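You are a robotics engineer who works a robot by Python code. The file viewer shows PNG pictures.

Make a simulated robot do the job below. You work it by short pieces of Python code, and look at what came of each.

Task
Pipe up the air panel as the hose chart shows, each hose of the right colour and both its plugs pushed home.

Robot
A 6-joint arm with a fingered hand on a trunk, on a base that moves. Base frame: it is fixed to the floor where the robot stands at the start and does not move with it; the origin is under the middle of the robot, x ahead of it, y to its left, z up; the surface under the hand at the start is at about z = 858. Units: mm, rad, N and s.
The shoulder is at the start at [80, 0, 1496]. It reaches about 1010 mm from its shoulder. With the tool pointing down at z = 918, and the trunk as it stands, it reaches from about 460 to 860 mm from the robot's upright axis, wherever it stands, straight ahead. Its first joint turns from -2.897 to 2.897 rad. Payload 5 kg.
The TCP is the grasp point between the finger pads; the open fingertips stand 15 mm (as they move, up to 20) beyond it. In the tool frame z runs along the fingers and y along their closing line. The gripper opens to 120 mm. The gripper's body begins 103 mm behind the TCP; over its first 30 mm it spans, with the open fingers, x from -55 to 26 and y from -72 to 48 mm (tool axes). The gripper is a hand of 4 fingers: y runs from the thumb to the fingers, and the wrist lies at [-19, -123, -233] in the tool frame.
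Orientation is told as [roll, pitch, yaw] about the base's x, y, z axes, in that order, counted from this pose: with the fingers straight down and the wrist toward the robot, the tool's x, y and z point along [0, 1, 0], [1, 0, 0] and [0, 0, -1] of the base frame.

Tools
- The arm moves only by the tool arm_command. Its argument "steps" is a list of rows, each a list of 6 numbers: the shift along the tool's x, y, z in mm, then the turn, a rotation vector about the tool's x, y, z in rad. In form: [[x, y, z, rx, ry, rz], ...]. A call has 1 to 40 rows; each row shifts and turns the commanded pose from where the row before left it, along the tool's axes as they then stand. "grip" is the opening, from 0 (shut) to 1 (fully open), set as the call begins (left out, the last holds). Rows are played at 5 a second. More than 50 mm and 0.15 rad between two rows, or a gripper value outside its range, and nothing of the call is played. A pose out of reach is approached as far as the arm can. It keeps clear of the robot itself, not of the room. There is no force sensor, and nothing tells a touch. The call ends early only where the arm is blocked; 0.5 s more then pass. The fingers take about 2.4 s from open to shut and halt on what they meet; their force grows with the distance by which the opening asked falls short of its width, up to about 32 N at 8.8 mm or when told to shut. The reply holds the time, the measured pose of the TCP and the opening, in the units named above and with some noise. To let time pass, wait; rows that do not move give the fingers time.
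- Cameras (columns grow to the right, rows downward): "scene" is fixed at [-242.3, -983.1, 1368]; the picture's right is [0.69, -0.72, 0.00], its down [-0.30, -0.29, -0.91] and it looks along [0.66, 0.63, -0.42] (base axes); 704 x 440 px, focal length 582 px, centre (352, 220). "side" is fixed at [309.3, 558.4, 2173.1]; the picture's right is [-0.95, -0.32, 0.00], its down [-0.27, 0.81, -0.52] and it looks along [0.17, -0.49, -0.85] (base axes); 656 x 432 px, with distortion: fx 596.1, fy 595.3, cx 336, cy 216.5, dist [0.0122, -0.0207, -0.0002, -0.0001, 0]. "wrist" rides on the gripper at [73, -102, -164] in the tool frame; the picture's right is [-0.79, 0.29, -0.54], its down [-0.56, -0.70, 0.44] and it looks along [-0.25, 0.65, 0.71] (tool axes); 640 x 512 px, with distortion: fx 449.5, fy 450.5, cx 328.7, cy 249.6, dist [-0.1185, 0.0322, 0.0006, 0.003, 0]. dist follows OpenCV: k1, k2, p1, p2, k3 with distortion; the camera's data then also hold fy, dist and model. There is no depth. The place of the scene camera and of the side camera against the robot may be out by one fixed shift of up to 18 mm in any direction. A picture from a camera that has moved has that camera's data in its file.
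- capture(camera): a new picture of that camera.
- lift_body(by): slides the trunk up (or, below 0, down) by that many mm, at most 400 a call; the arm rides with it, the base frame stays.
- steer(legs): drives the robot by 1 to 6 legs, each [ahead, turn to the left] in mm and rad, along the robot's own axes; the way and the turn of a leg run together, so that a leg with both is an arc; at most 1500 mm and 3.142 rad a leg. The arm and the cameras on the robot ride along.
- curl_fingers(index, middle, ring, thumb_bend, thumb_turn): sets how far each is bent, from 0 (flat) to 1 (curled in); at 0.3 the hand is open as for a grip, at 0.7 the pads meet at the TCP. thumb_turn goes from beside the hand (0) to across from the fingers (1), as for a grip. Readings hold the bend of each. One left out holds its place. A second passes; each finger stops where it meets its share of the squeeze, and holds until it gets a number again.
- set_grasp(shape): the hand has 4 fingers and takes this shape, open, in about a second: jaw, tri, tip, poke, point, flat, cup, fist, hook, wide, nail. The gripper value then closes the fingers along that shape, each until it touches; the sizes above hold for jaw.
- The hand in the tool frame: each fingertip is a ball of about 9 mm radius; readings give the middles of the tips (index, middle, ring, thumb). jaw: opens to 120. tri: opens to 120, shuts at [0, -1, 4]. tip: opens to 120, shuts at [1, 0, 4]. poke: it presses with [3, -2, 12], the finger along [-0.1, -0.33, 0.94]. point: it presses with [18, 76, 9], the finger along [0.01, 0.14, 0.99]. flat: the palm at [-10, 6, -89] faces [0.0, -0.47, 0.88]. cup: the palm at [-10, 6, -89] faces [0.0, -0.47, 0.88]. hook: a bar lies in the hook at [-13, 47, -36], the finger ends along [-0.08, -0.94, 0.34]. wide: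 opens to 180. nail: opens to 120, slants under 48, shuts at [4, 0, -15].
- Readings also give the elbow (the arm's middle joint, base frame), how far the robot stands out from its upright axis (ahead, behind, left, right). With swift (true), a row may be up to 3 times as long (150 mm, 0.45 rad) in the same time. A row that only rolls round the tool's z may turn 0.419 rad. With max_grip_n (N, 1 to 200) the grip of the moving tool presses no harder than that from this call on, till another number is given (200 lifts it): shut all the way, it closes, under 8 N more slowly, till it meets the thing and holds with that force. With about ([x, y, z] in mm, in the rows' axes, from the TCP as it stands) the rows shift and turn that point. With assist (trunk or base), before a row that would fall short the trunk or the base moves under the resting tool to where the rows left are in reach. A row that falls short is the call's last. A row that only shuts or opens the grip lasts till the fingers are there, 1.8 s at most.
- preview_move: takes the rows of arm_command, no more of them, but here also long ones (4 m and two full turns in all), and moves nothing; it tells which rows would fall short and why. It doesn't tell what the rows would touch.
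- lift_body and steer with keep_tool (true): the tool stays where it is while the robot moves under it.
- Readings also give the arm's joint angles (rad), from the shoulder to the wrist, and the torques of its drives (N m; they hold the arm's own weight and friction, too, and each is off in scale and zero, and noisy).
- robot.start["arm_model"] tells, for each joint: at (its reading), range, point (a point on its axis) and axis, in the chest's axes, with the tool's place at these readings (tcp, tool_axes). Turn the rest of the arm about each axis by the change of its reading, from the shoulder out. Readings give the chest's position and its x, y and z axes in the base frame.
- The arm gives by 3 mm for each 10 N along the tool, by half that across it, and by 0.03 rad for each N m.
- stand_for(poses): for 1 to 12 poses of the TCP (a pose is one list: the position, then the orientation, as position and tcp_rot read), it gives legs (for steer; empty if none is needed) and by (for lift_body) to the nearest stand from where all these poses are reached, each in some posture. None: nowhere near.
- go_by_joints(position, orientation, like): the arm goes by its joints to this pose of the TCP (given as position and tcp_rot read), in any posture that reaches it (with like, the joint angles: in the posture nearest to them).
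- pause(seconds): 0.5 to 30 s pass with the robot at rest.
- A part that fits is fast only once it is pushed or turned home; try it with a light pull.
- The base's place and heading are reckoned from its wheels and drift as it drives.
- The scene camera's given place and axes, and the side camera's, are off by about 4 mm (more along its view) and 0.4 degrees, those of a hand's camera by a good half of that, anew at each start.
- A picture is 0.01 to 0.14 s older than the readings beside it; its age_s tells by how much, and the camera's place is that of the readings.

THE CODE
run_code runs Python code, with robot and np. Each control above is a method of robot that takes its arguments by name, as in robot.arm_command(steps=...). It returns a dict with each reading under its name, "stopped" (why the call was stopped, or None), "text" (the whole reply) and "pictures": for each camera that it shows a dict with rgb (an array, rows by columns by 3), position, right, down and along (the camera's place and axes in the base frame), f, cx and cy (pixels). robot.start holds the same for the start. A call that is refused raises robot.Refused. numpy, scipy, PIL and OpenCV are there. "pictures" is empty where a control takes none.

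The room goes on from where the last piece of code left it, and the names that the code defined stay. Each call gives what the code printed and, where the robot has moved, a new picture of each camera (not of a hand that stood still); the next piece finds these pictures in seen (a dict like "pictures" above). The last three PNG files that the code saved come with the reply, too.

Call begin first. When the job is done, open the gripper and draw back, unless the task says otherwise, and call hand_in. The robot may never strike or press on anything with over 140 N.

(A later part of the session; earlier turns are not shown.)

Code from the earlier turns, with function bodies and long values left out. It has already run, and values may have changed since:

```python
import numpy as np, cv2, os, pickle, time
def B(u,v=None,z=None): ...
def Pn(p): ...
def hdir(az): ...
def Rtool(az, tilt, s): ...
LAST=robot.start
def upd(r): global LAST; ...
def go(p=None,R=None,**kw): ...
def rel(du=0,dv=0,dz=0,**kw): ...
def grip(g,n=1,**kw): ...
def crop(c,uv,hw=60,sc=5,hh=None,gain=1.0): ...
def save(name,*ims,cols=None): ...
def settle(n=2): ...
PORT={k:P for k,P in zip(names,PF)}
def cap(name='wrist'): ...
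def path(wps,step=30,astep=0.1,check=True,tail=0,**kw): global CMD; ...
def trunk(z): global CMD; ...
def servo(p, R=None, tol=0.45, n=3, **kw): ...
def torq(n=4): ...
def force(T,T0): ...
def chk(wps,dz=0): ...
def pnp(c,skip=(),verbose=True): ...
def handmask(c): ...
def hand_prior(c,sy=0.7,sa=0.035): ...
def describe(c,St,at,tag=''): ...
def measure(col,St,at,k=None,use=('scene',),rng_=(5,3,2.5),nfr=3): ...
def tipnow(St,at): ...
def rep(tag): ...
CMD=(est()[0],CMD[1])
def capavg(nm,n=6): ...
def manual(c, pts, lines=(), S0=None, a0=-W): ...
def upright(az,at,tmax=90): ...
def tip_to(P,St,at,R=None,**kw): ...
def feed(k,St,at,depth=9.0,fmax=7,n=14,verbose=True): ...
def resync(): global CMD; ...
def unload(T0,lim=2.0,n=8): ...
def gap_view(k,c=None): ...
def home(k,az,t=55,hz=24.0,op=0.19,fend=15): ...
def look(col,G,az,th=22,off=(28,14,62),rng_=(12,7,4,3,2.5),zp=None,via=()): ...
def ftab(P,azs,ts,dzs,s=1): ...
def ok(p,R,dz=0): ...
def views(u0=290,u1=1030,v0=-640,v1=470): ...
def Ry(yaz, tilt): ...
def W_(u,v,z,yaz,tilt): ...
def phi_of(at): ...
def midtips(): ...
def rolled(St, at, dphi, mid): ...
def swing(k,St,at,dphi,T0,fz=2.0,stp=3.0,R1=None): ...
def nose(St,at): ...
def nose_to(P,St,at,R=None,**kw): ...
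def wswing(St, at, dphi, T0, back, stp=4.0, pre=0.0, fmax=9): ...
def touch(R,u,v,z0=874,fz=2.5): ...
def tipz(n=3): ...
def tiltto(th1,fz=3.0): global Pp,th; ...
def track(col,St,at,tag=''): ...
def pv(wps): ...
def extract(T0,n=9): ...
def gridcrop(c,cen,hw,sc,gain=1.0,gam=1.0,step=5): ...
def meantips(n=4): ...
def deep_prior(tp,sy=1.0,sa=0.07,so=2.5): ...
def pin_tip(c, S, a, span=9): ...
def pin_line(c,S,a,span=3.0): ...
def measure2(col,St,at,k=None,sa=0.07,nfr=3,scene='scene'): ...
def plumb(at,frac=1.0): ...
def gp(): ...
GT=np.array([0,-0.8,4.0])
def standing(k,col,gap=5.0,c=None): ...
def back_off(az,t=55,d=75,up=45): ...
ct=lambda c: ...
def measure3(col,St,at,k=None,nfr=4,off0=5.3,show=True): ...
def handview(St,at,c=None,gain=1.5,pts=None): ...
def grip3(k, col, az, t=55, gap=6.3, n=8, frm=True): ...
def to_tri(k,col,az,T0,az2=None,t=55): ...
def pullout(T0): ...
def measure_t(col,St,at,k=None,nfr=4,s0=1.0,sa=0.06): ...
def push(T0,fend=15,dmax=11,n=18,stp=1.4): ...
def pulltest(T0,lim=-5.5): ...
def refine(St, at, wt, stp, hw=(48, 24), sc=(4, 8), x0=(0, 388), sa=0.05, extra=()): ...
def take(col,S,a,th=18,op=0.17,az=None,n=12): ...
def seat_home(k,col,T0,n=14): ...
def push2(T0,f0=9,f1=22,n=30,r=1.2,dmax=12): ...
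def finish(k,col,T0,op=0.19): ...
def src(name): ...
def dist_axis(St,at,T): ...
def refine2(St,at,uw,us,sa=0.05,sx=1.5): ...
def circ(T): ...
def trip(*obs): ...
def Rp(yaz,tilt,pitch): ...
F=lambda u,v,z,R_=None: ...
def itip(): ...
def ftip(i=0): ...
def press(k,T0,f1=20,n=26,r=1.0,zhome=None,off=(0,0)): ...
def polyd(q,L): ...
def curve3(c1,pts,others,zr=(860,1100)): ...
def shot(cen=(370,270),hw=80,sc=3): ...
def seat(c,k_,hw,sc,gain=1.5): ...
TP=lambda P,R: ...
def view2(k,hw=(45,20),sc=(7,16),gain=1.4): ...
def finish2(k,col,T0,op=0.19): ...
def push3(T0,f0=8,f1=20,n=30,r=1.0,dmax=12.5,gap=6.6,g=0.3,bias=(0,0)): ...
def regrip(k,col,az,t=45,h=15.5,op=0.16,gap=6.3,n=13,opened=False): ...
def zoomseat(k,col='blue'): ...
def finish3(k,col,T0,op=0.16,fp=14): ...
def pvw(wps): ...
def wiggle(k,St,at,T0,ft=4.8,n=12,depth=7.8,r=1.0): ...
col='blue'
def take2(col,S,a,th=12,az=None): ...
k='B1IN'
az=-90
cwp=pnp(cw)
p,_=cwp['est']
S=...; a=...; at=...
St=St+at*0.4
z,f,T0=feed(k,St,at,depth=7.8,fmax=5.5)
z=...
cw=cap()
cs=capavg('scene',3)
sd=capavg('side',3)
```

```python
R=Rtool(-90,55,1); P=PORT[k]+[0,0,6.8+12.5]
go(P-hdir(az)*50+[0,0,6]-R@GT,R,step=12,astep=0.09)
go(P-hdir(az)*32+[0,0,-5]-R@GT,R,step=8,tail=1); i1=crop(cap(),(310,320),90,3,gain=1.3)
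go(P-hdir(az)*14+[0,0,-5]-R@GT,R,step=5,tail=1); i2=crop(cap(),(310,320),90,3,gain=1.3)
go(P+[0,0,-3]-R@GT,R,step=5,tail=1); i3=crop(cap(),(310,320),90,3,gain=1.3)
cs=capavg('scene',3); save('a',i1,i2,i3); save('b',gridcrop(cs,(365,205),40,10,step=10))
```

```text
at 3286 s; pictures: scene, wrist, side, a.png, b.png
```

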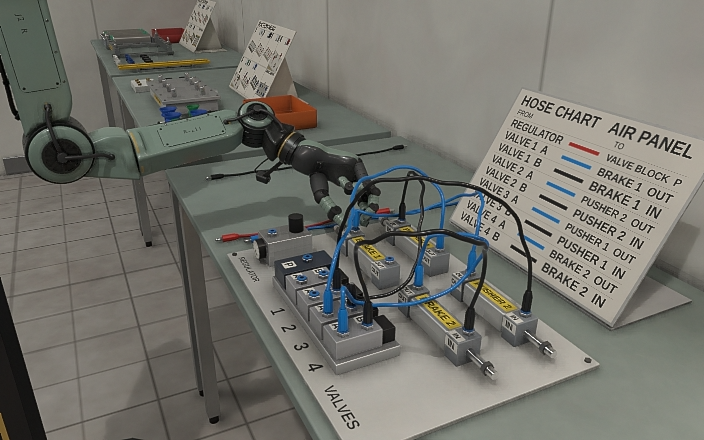

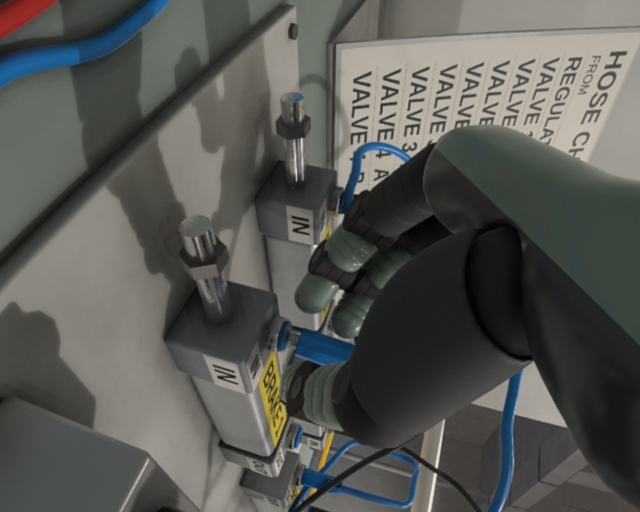

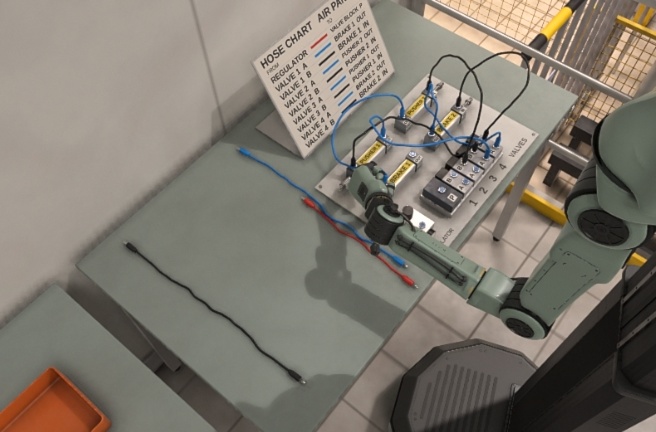

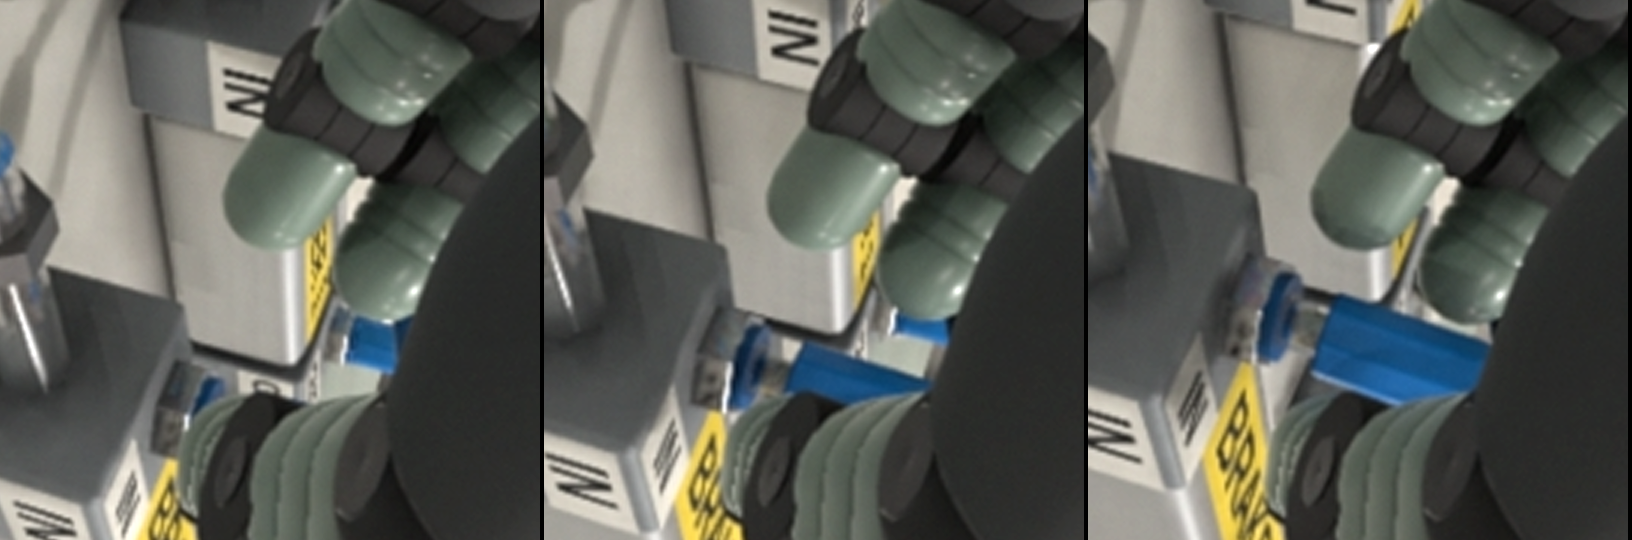

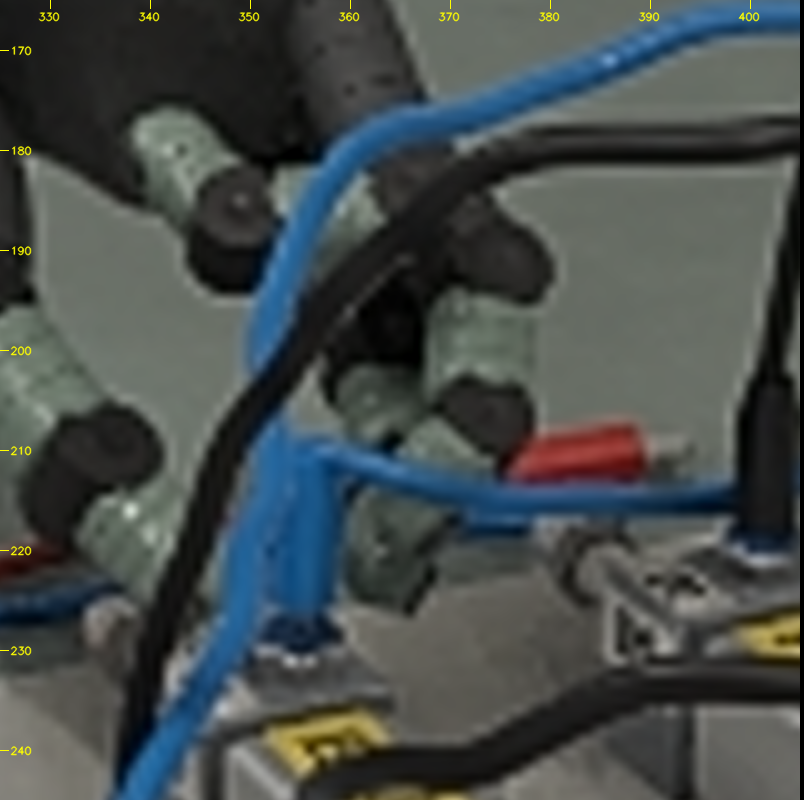

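```python
R=Rtool(-90,52,1); servo(P+[0,0,-0.5]-R@GT,R,step=4)
S,a,im=standing(k,col,6.8)
e=(S-a*12.0)-(P+[0,0,-0.5]); print(Pn(e))
if np.linalg.norm(e)>0.9: go(CMD[0]+e,check=False,tail=1)
T0=torq(4); grip(0,max_grip_n=9); settle(2)
c=pnp(cap(),skip=(k,),verbose=False); p,R=c['est']; St,at=R.T@(S-p),R.T@a
print('grip3 w',LAST['gripper_width'],LAST['fingertips'],'St',St)
cs=capavg('scene',3); save('a',im,handview(St,at,c),gridcrop(cs,(360,210),22,10,step=10))
```

```text
standing B1IN gap 7.2 lean [0.05 0.07] n 72 rms 0.71
[-1.27 -1.77  0.35]
grip3 w 3.1 [[12.3, 10.8, 4.3], [-9.4, 6.8, 6.1], [-33.0, -7.4, -73.5], [0.7, -16.9, 3.8]] St [10.15 -0.7  10.65]
at 3292 s; pictures: scene, wrist, side, a.png
```

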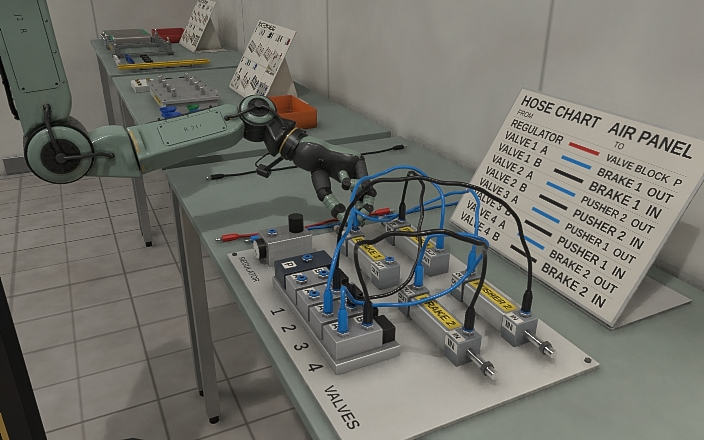

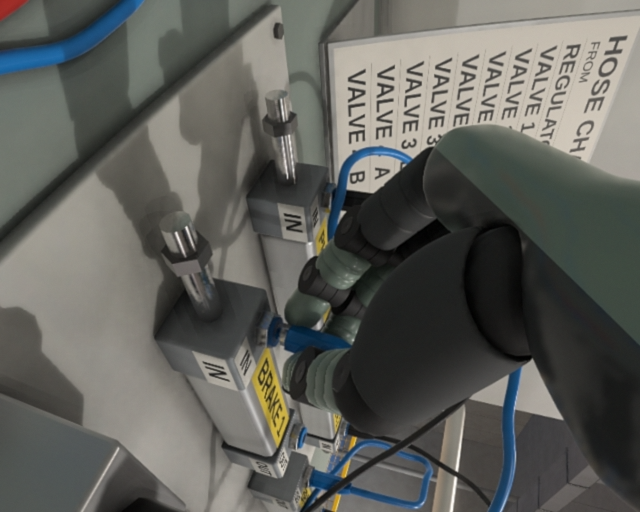

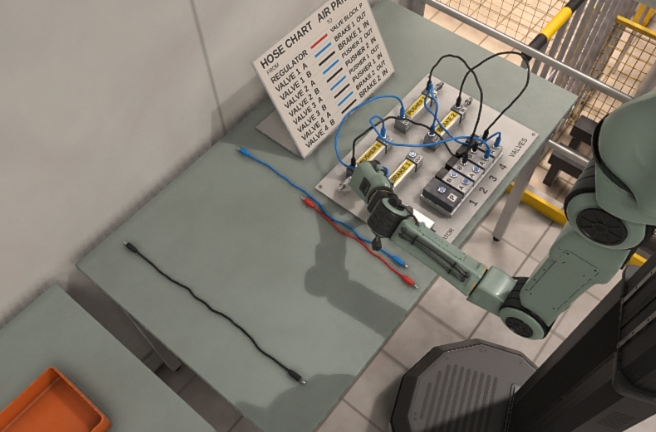

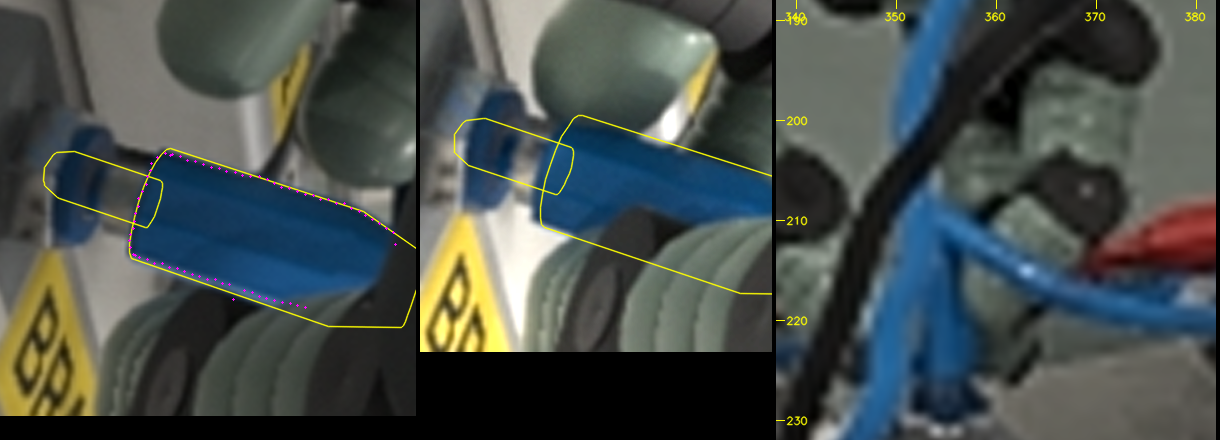

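```python
pullout(T0)
trunk(1545)
R=Rtool(-90,50,1)
wps=[TP(B(560,-130,1000),R),TP(B(575,-135,1090),R),TP(B(570,-150,1170),R)]
assert chk(wps); path(wps,step=16,tail=1)
save('a',handview(St,at,cap())); print(LAST['gripper_width'],LAST['fingertips'])
```

```text
out 0.2:-1.7 0.9:-4.1 2.6:-5.5 5.7:1.7 8.2:-0.7 9.2:0.4
sim err 0.0 margin 0.37 jump 0.08 [ 0.38  0.17  2.19 -0.64 -1.5  -0.6 ]
0.5 [[12.7, 7.2, 4.9], [-11.9, 0.7, 3.6], [-32.8, -5.7, -75.2], [0.4, -12.8, 3.4]]
at 3308 s; pictures: scene, wrist, side, a.png
```

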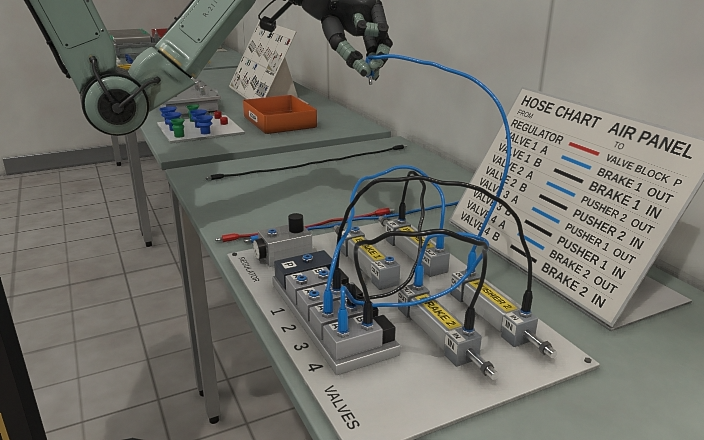

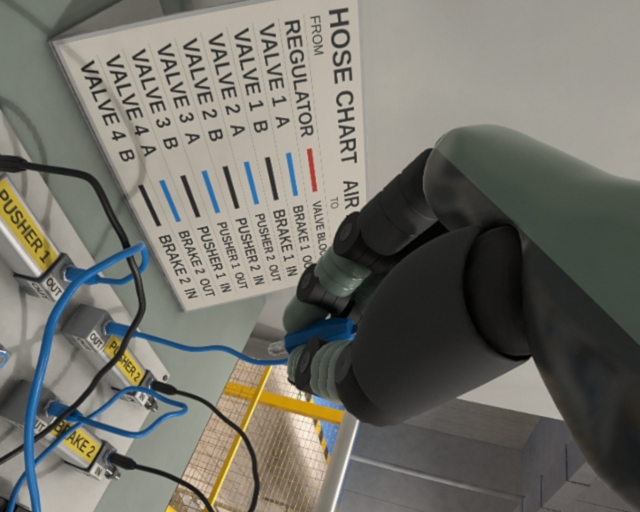

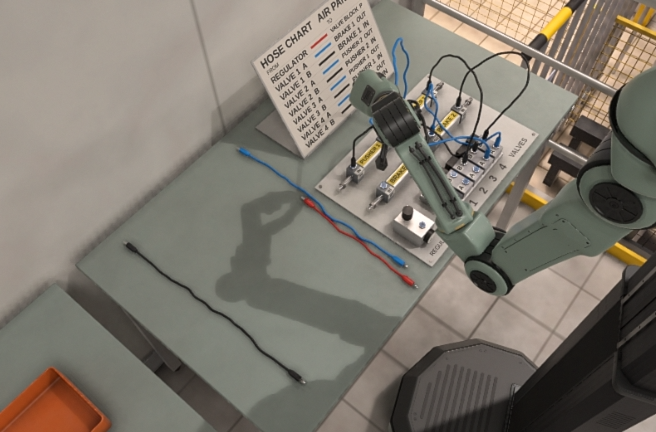

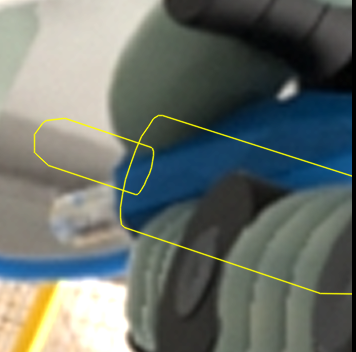

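```python
cw=capavg('wrist',2); cs=capavg('scene',4)
save('a',gridcrop(cw,(310,335),50,7,step=10,gain=1.6,gam=0.8),gridcrop(cs,(370,65),25,14,step=5,gain=1.3))
```

```text
at 3308 s; pictures: a.png
```

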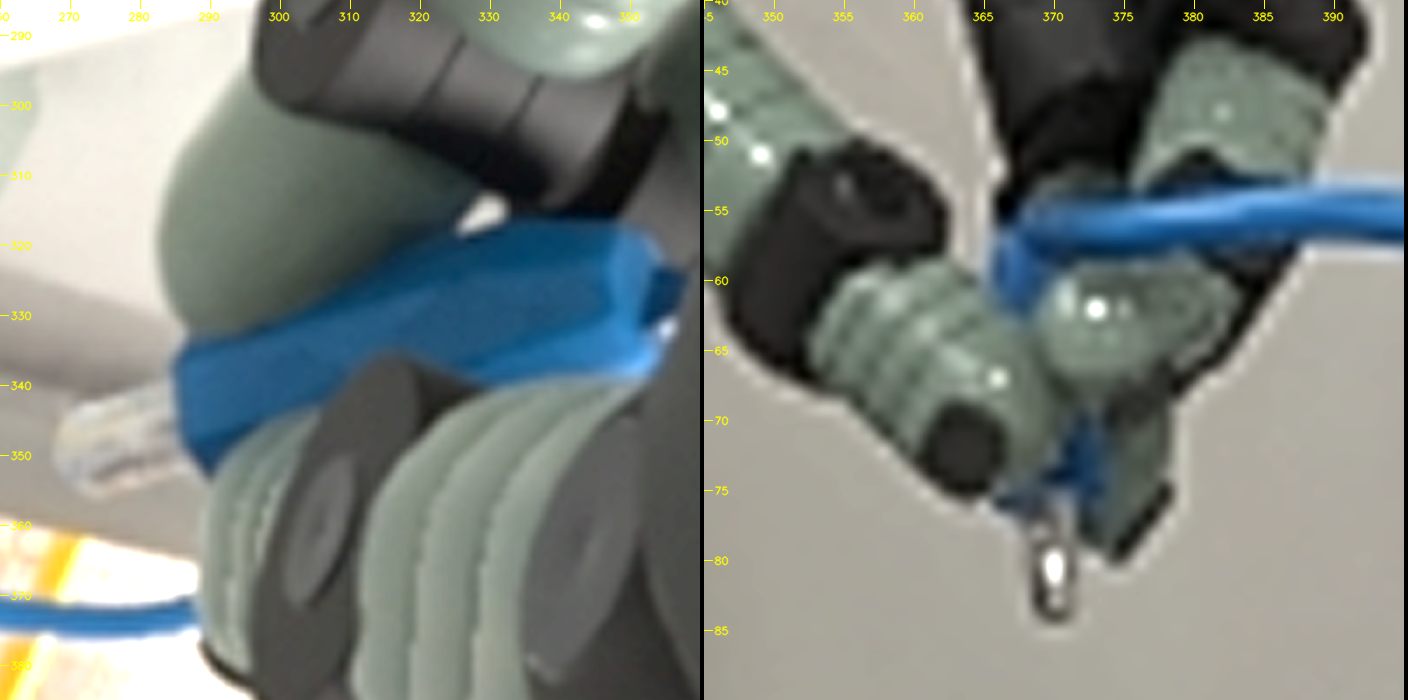

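```python
cwp=pnp(cw); p,_=cwp['est']
St,at,S,a=manual(cwp,[(cwp,15.2,(270,350)),(cs,15.2,(370.2,84)),(cs,-32,(368,57.5)),(cwp,-32,(350,326)),(cs,0,(369.8,75))],[],S0=p)
print(Pn(a))
sd=capavg('side',3)
save('a',gridcrop(cw,(90,380),130,3.5,step=20),gridcrop(cs,(385,240),90,5,step=10))
```

```text
pnp: none
res [ 0.3  0.1  0.2  1.  -0.8  0.3  0.5 -0.2 -0.5  1.2]
manual S [ 8.3  -3.45  9.77] phi 72.2 yaw -7.7 grip 5.9 off [-0.11 -0.75 -0.07] w 0.5
[-0.14 -0.53 -0.84]
at 3308 s; pictures: a.png
```

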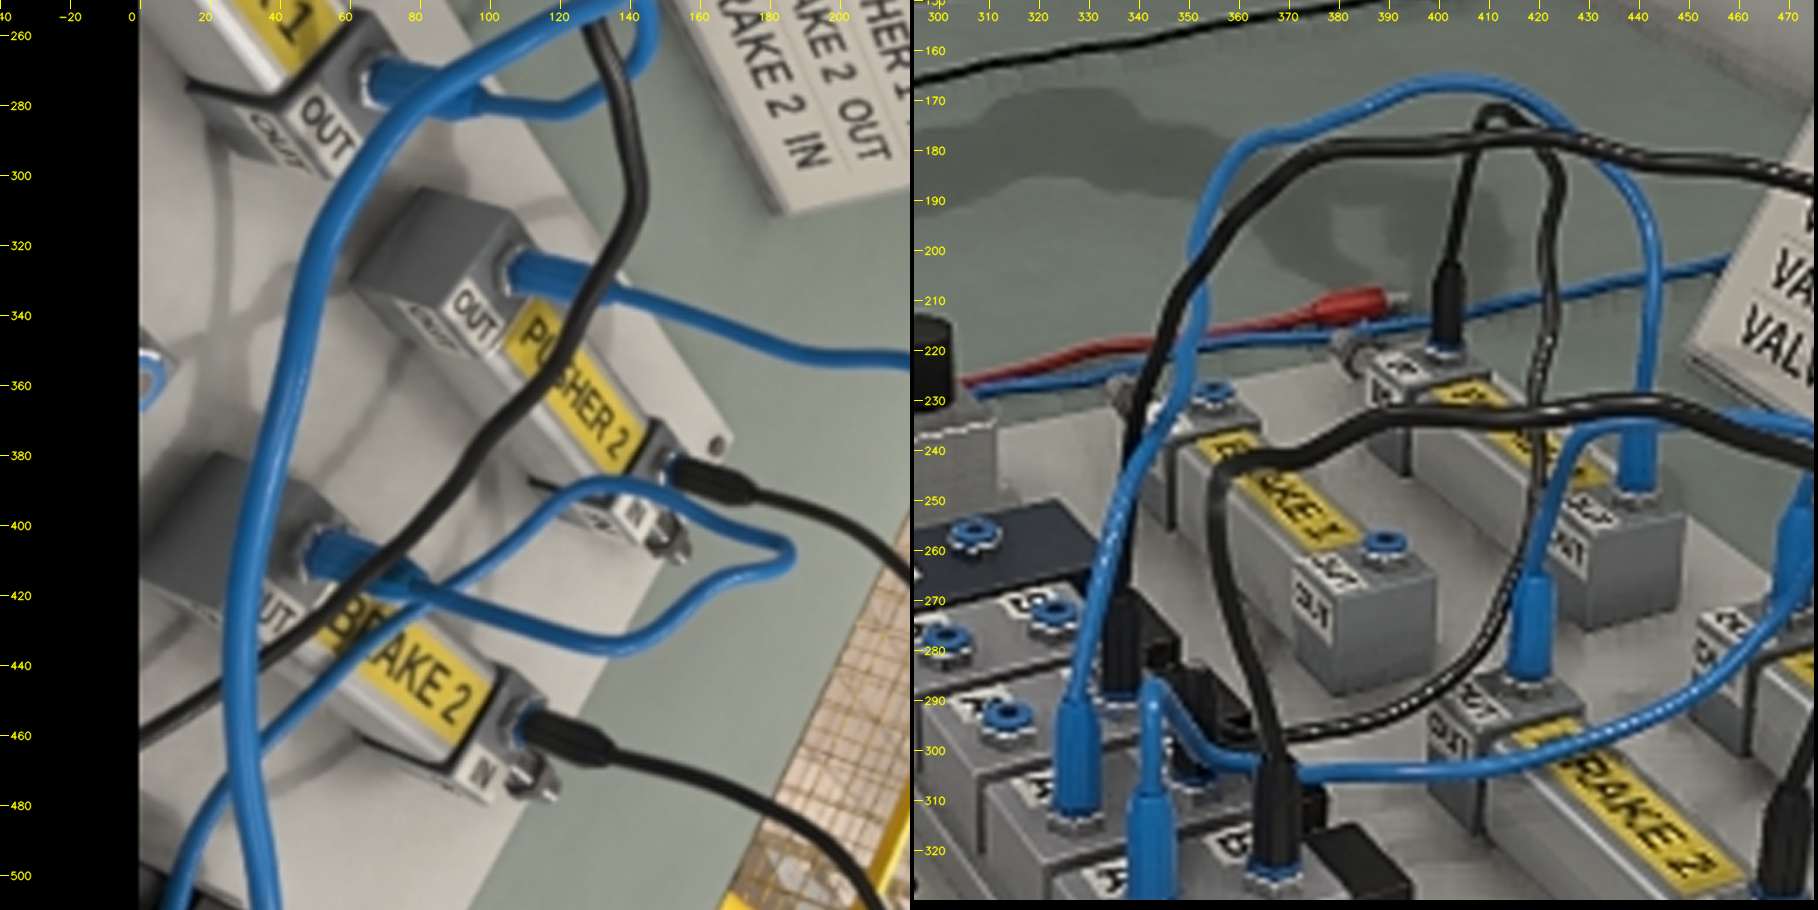

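```python
k='B1IN'
R=plumb(at,1.0)
wps=[TP(B(520,-165,1140),plumb(at,0.4)),TP(B(520,-160,1060),plumb(at,0.8)),TP(B(535,-150,990),R)]
assert chk(wps); path(wps,step=14,astep=0.06,tail=1)
save('a',handview(St,at,cap())); print(LAST['gripper_width'],LAST['fingertips'])
```

```text
sim err 0.0 margin 0.24 jump 0.10 [ 0.72 -0.08  2.04 -0.   -1.12 -0.42]
0.0 [[10.3, 5.3, 4.7], [-12.6, 0.2, 4.3], [-32.8, -5.7, -75.2], [0.4, -12.8, 3.4]]
at 3312 s; pictures: scene, wrist, side, a.png
```

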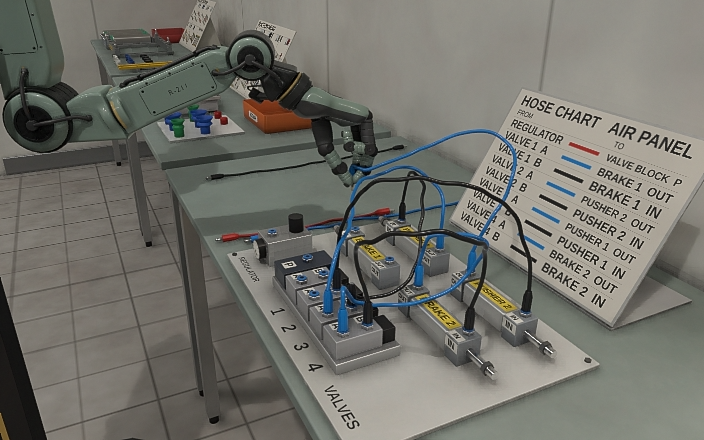

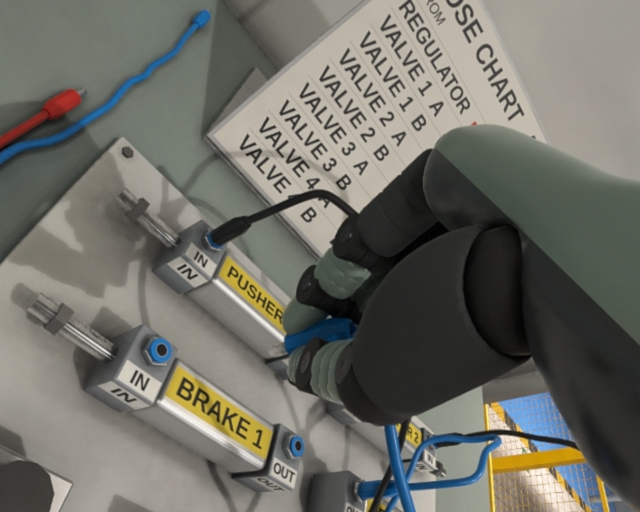

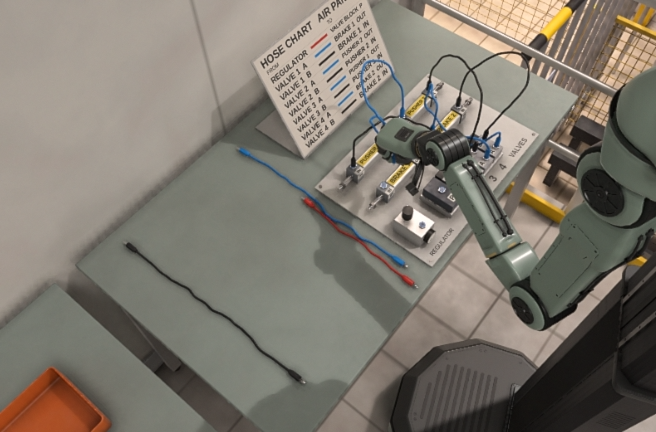

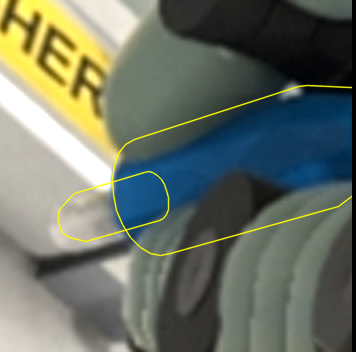

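```python
wps=[TP(PORT[k]+[0,0,45],R),TP(PORT[k]+[0,0,18],R)]
assert chk(wps); path(wps,step=9,tail=2)
cw=capavg('wrist',2); cs=capavg('scene',4); print(LAST['gripper_width'],LAST['fingertips'])
save('a',gridcrop(cw,(305,335),50,7,step=10,gain=1.6,gam=0.8),gridcrop(cs,(356,208),25,14,step=5,gain=1.3))
```

```text
sim err 0.0 margin 0.59 jump 0.08 [ 0.67 -0.09  1.84 -0.06 -0.92 -0.35]
0.0 [[10.3, 5.3, 4.7], [-12.6, 0.2, 4.3], [-32.8, -5.7, -75.2], [0.4, -12.8, 3.4]]
at 3314 s; pictures: scene, wrist, side, a.png
```

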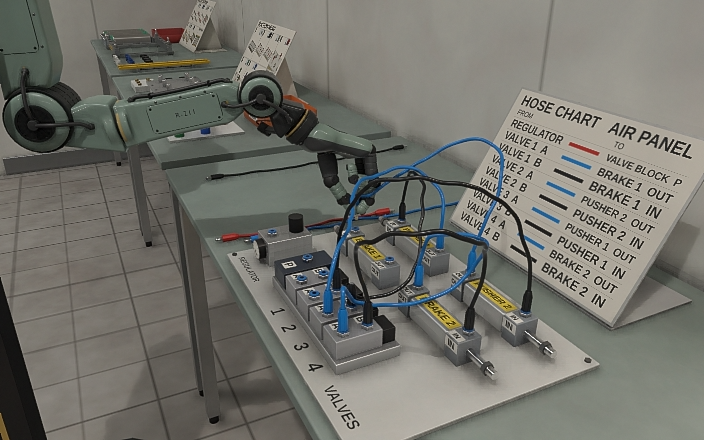

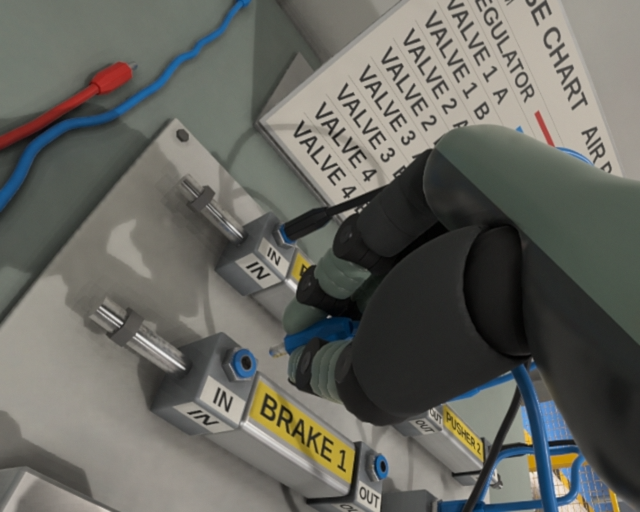

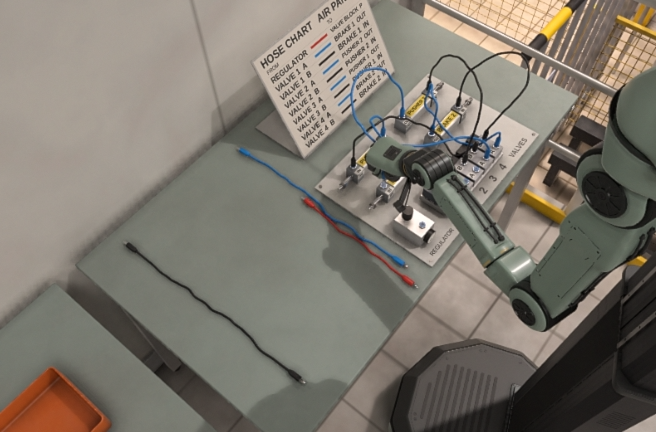

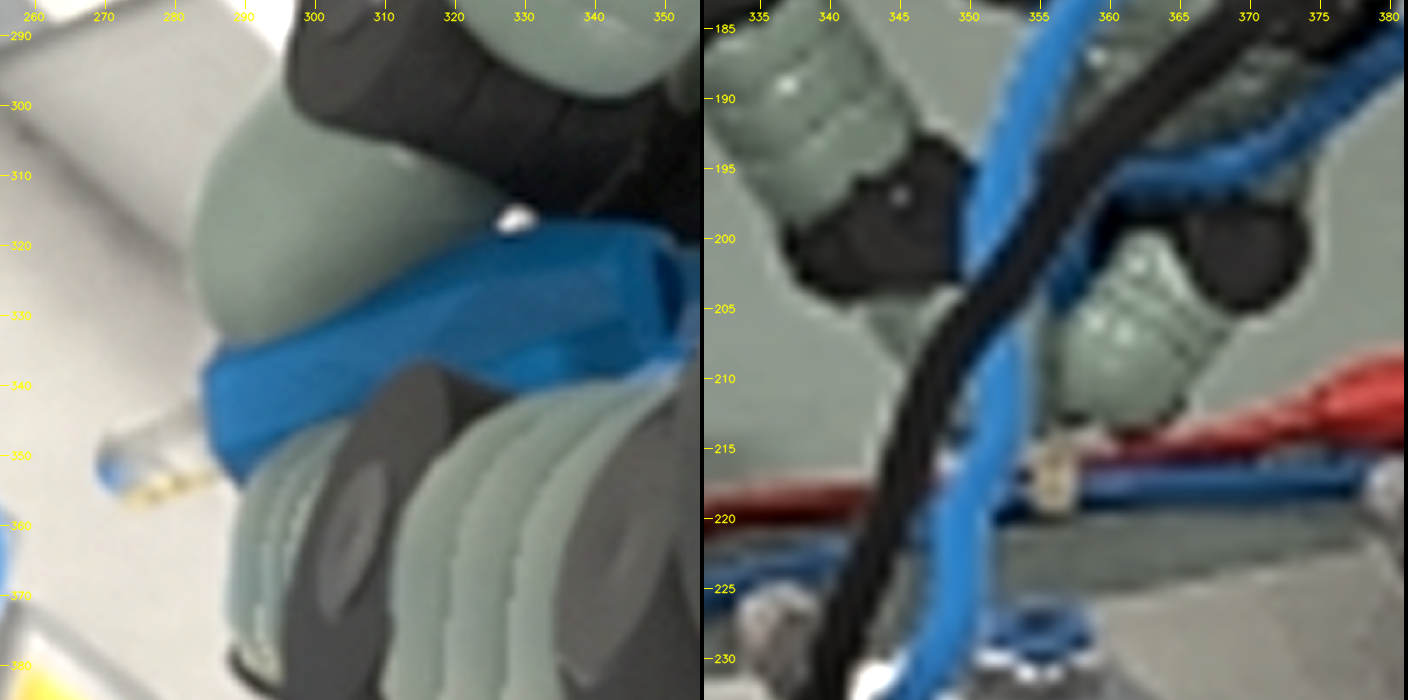

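```python
cwp=pnp(cw); p,_=cwp['est']
St,at,S,a=manual(cwp,[(cwp,15.2,(270.8,352)),(cs,15.2,(355.9,220.7)),(cwp,-32,(349.5,327)),(cs,-32,(357.3,197))],[],S0=p)
print('tip-port',Pn(S+a*14-PORT[k]),'axis',Pn(a))
tip_to(PORT[k]+[0,0,4],St,at,plumb(at,.6),step=5,astep=0.04,tail=2,check=False)
save('a',*view2(k))
```

```text
pnp ['B1IN', 'B1OUT'] shift [ 0.35 -0.43 -0.08] res 0.08
res [-0.2  0.1  0.7 -0.1  0.1 -0.1 -0.3 -0.1]
manual S [ 7.01 -2.76 12.37] phi 72.5 yaw -8.5 grip 8.2 off [-0.84  1.31  0.47] w 0.0
tip-port [ 2.69 -1.06 16.56] axis [-0.01 -0.   -1.  ]
tip-port [-0.35 -0.19  3.4 ] axis [-0.01 -0.01 -1.  ]
at 3315 s; pictures: scene, wrist, side, a.png
```

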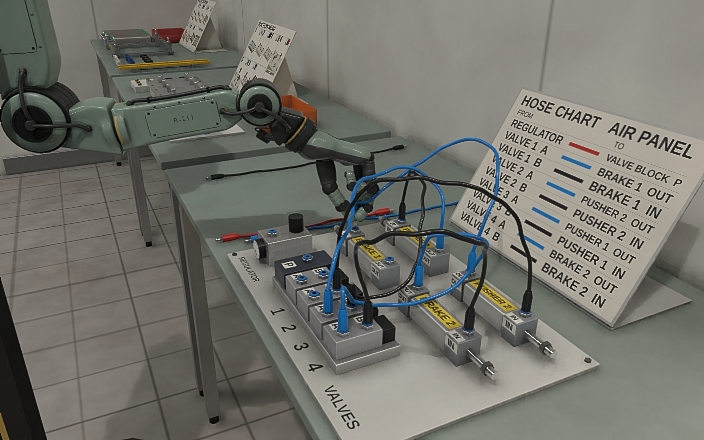

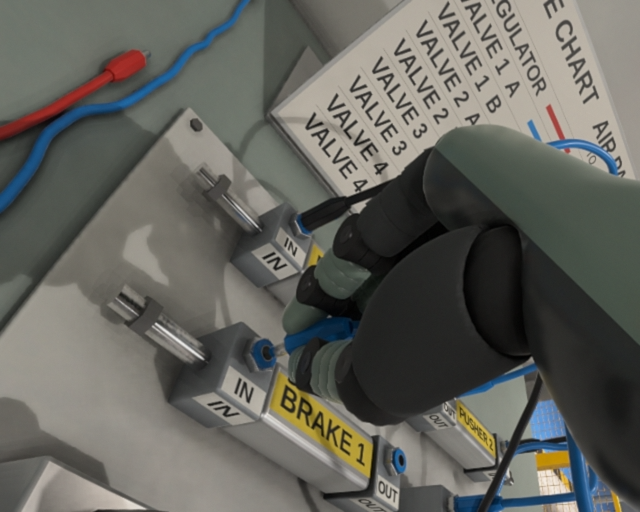

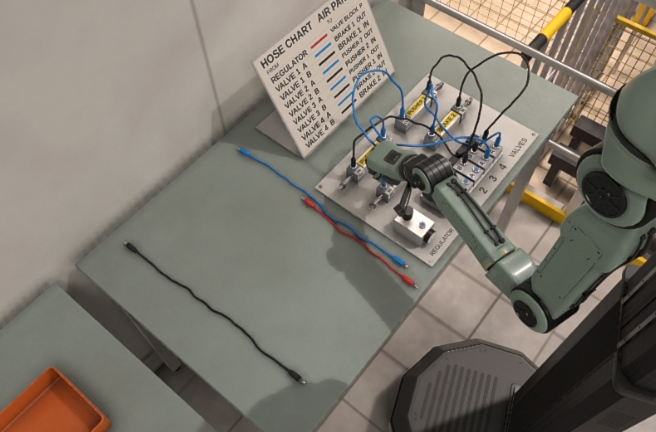

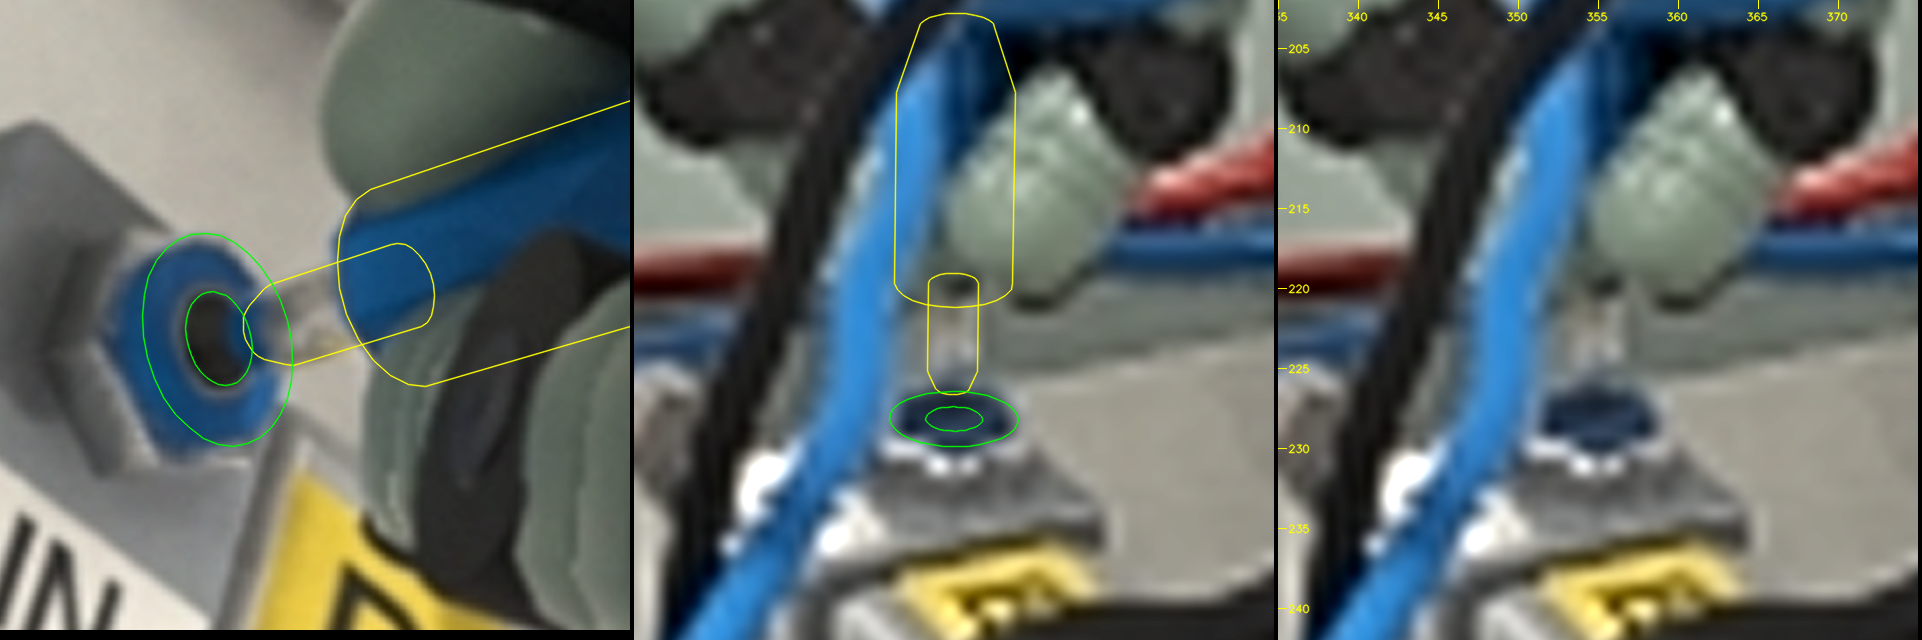

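```python
z,f,T0=feed(k,St,at,depth=7.8,fmax=5.5)
save('a',*view2(k)); print(LAST['fingertips'])
```

```text
feed z:F 2.3:-1.4 0.6:-0.9 -0.5:-1.6 -2.7:-0.6 -4.6:-0.9 -5.3:1.3 -6.5:2.0 -7.4:4.6 -9.2:4.5 last F [-1.04  0.28  4.51] xy [0.26 0.37]
tip-port [ 0.42  0.33 -9.14] axis [-0.   -0.01 -1.  ]
[[11.9, 5.1, 5.2], [-11.1, -0.9, 3.7], [-33.1, -5.4, -77.7], [-0.2, -11.1, 2.9]]
at 3329 s; pictures: scene, wrist, side, a.png
```

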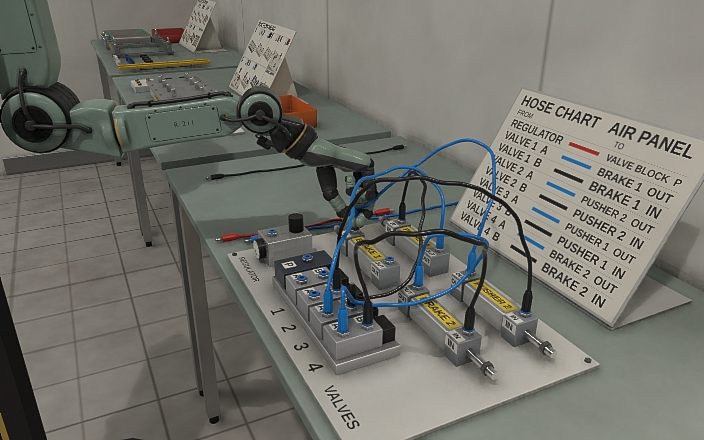

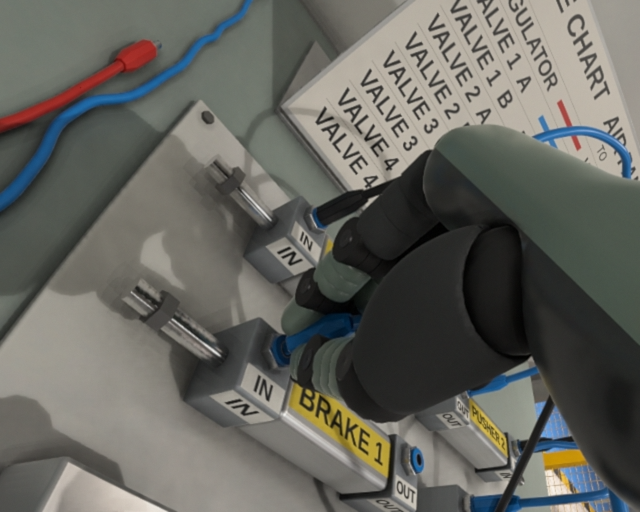

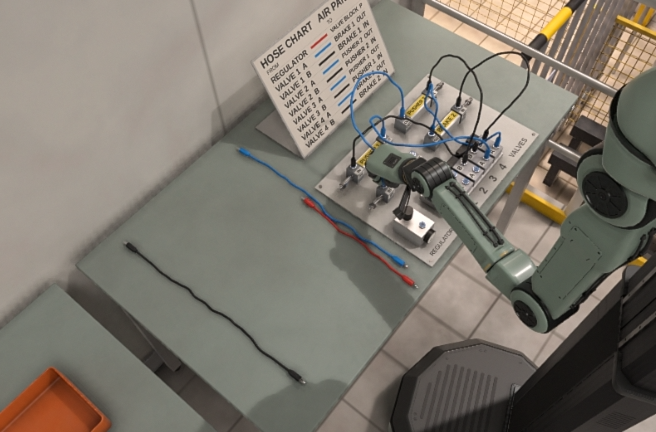

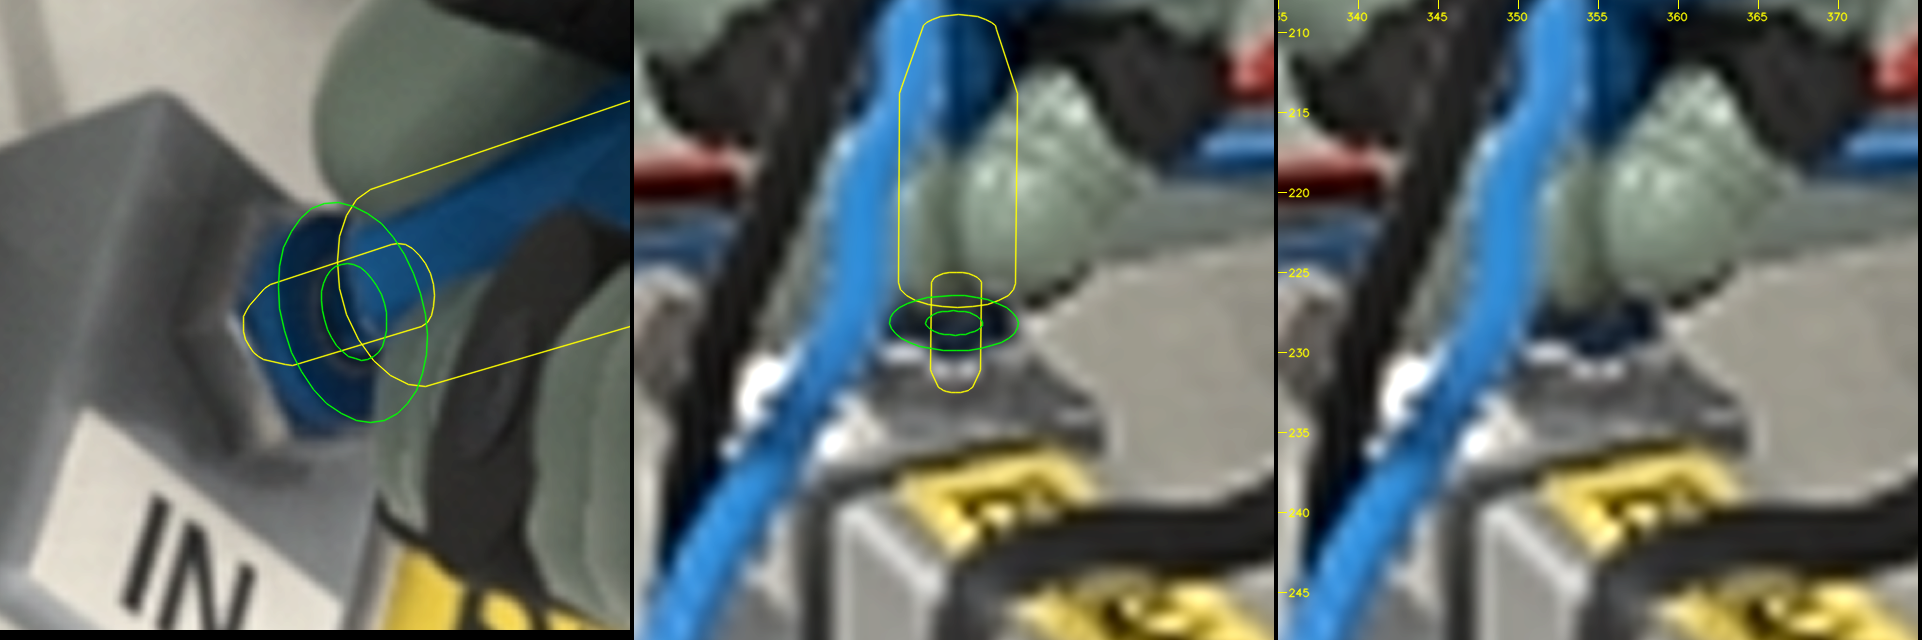

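```python
unload(T0); grip(0.19,max_grip_n=200); settle(1); resync()
S,a,im=standing(k,col,7.0)
R=Rtool(-90,48,1); P=PORT[k]+[0,0,S[2]-PORT[k][2]+11.5]
wps=[(P-R@GT,R)]; assert chk(wps); path(wps,step=4,astep=0.06,tail=1); print(servo(P-R@GT,R,step=3,check=False))
S,a,im2=standing(k,col,7.0); cs=capavg('scene',3)
save('a',im,im2,gridcrop(cs,(360,210),22,10,step=10))
```

```text
standing B1IN gap 6.2 lean [-0.03 -0.03] n 79 rms 0.41
sim err 0.0 margin 0.79 jump 0.14 [ 0.35 -0.06  1.64 -0.84 -0.93 -0.  ]
[-0.85  0.66 -0.16]
standing B1IN gap 5.9 lean [-0.07  0.05] n 78 rms 0.65
at 3338 s; pictures: scene, wrist, side, a.png
```

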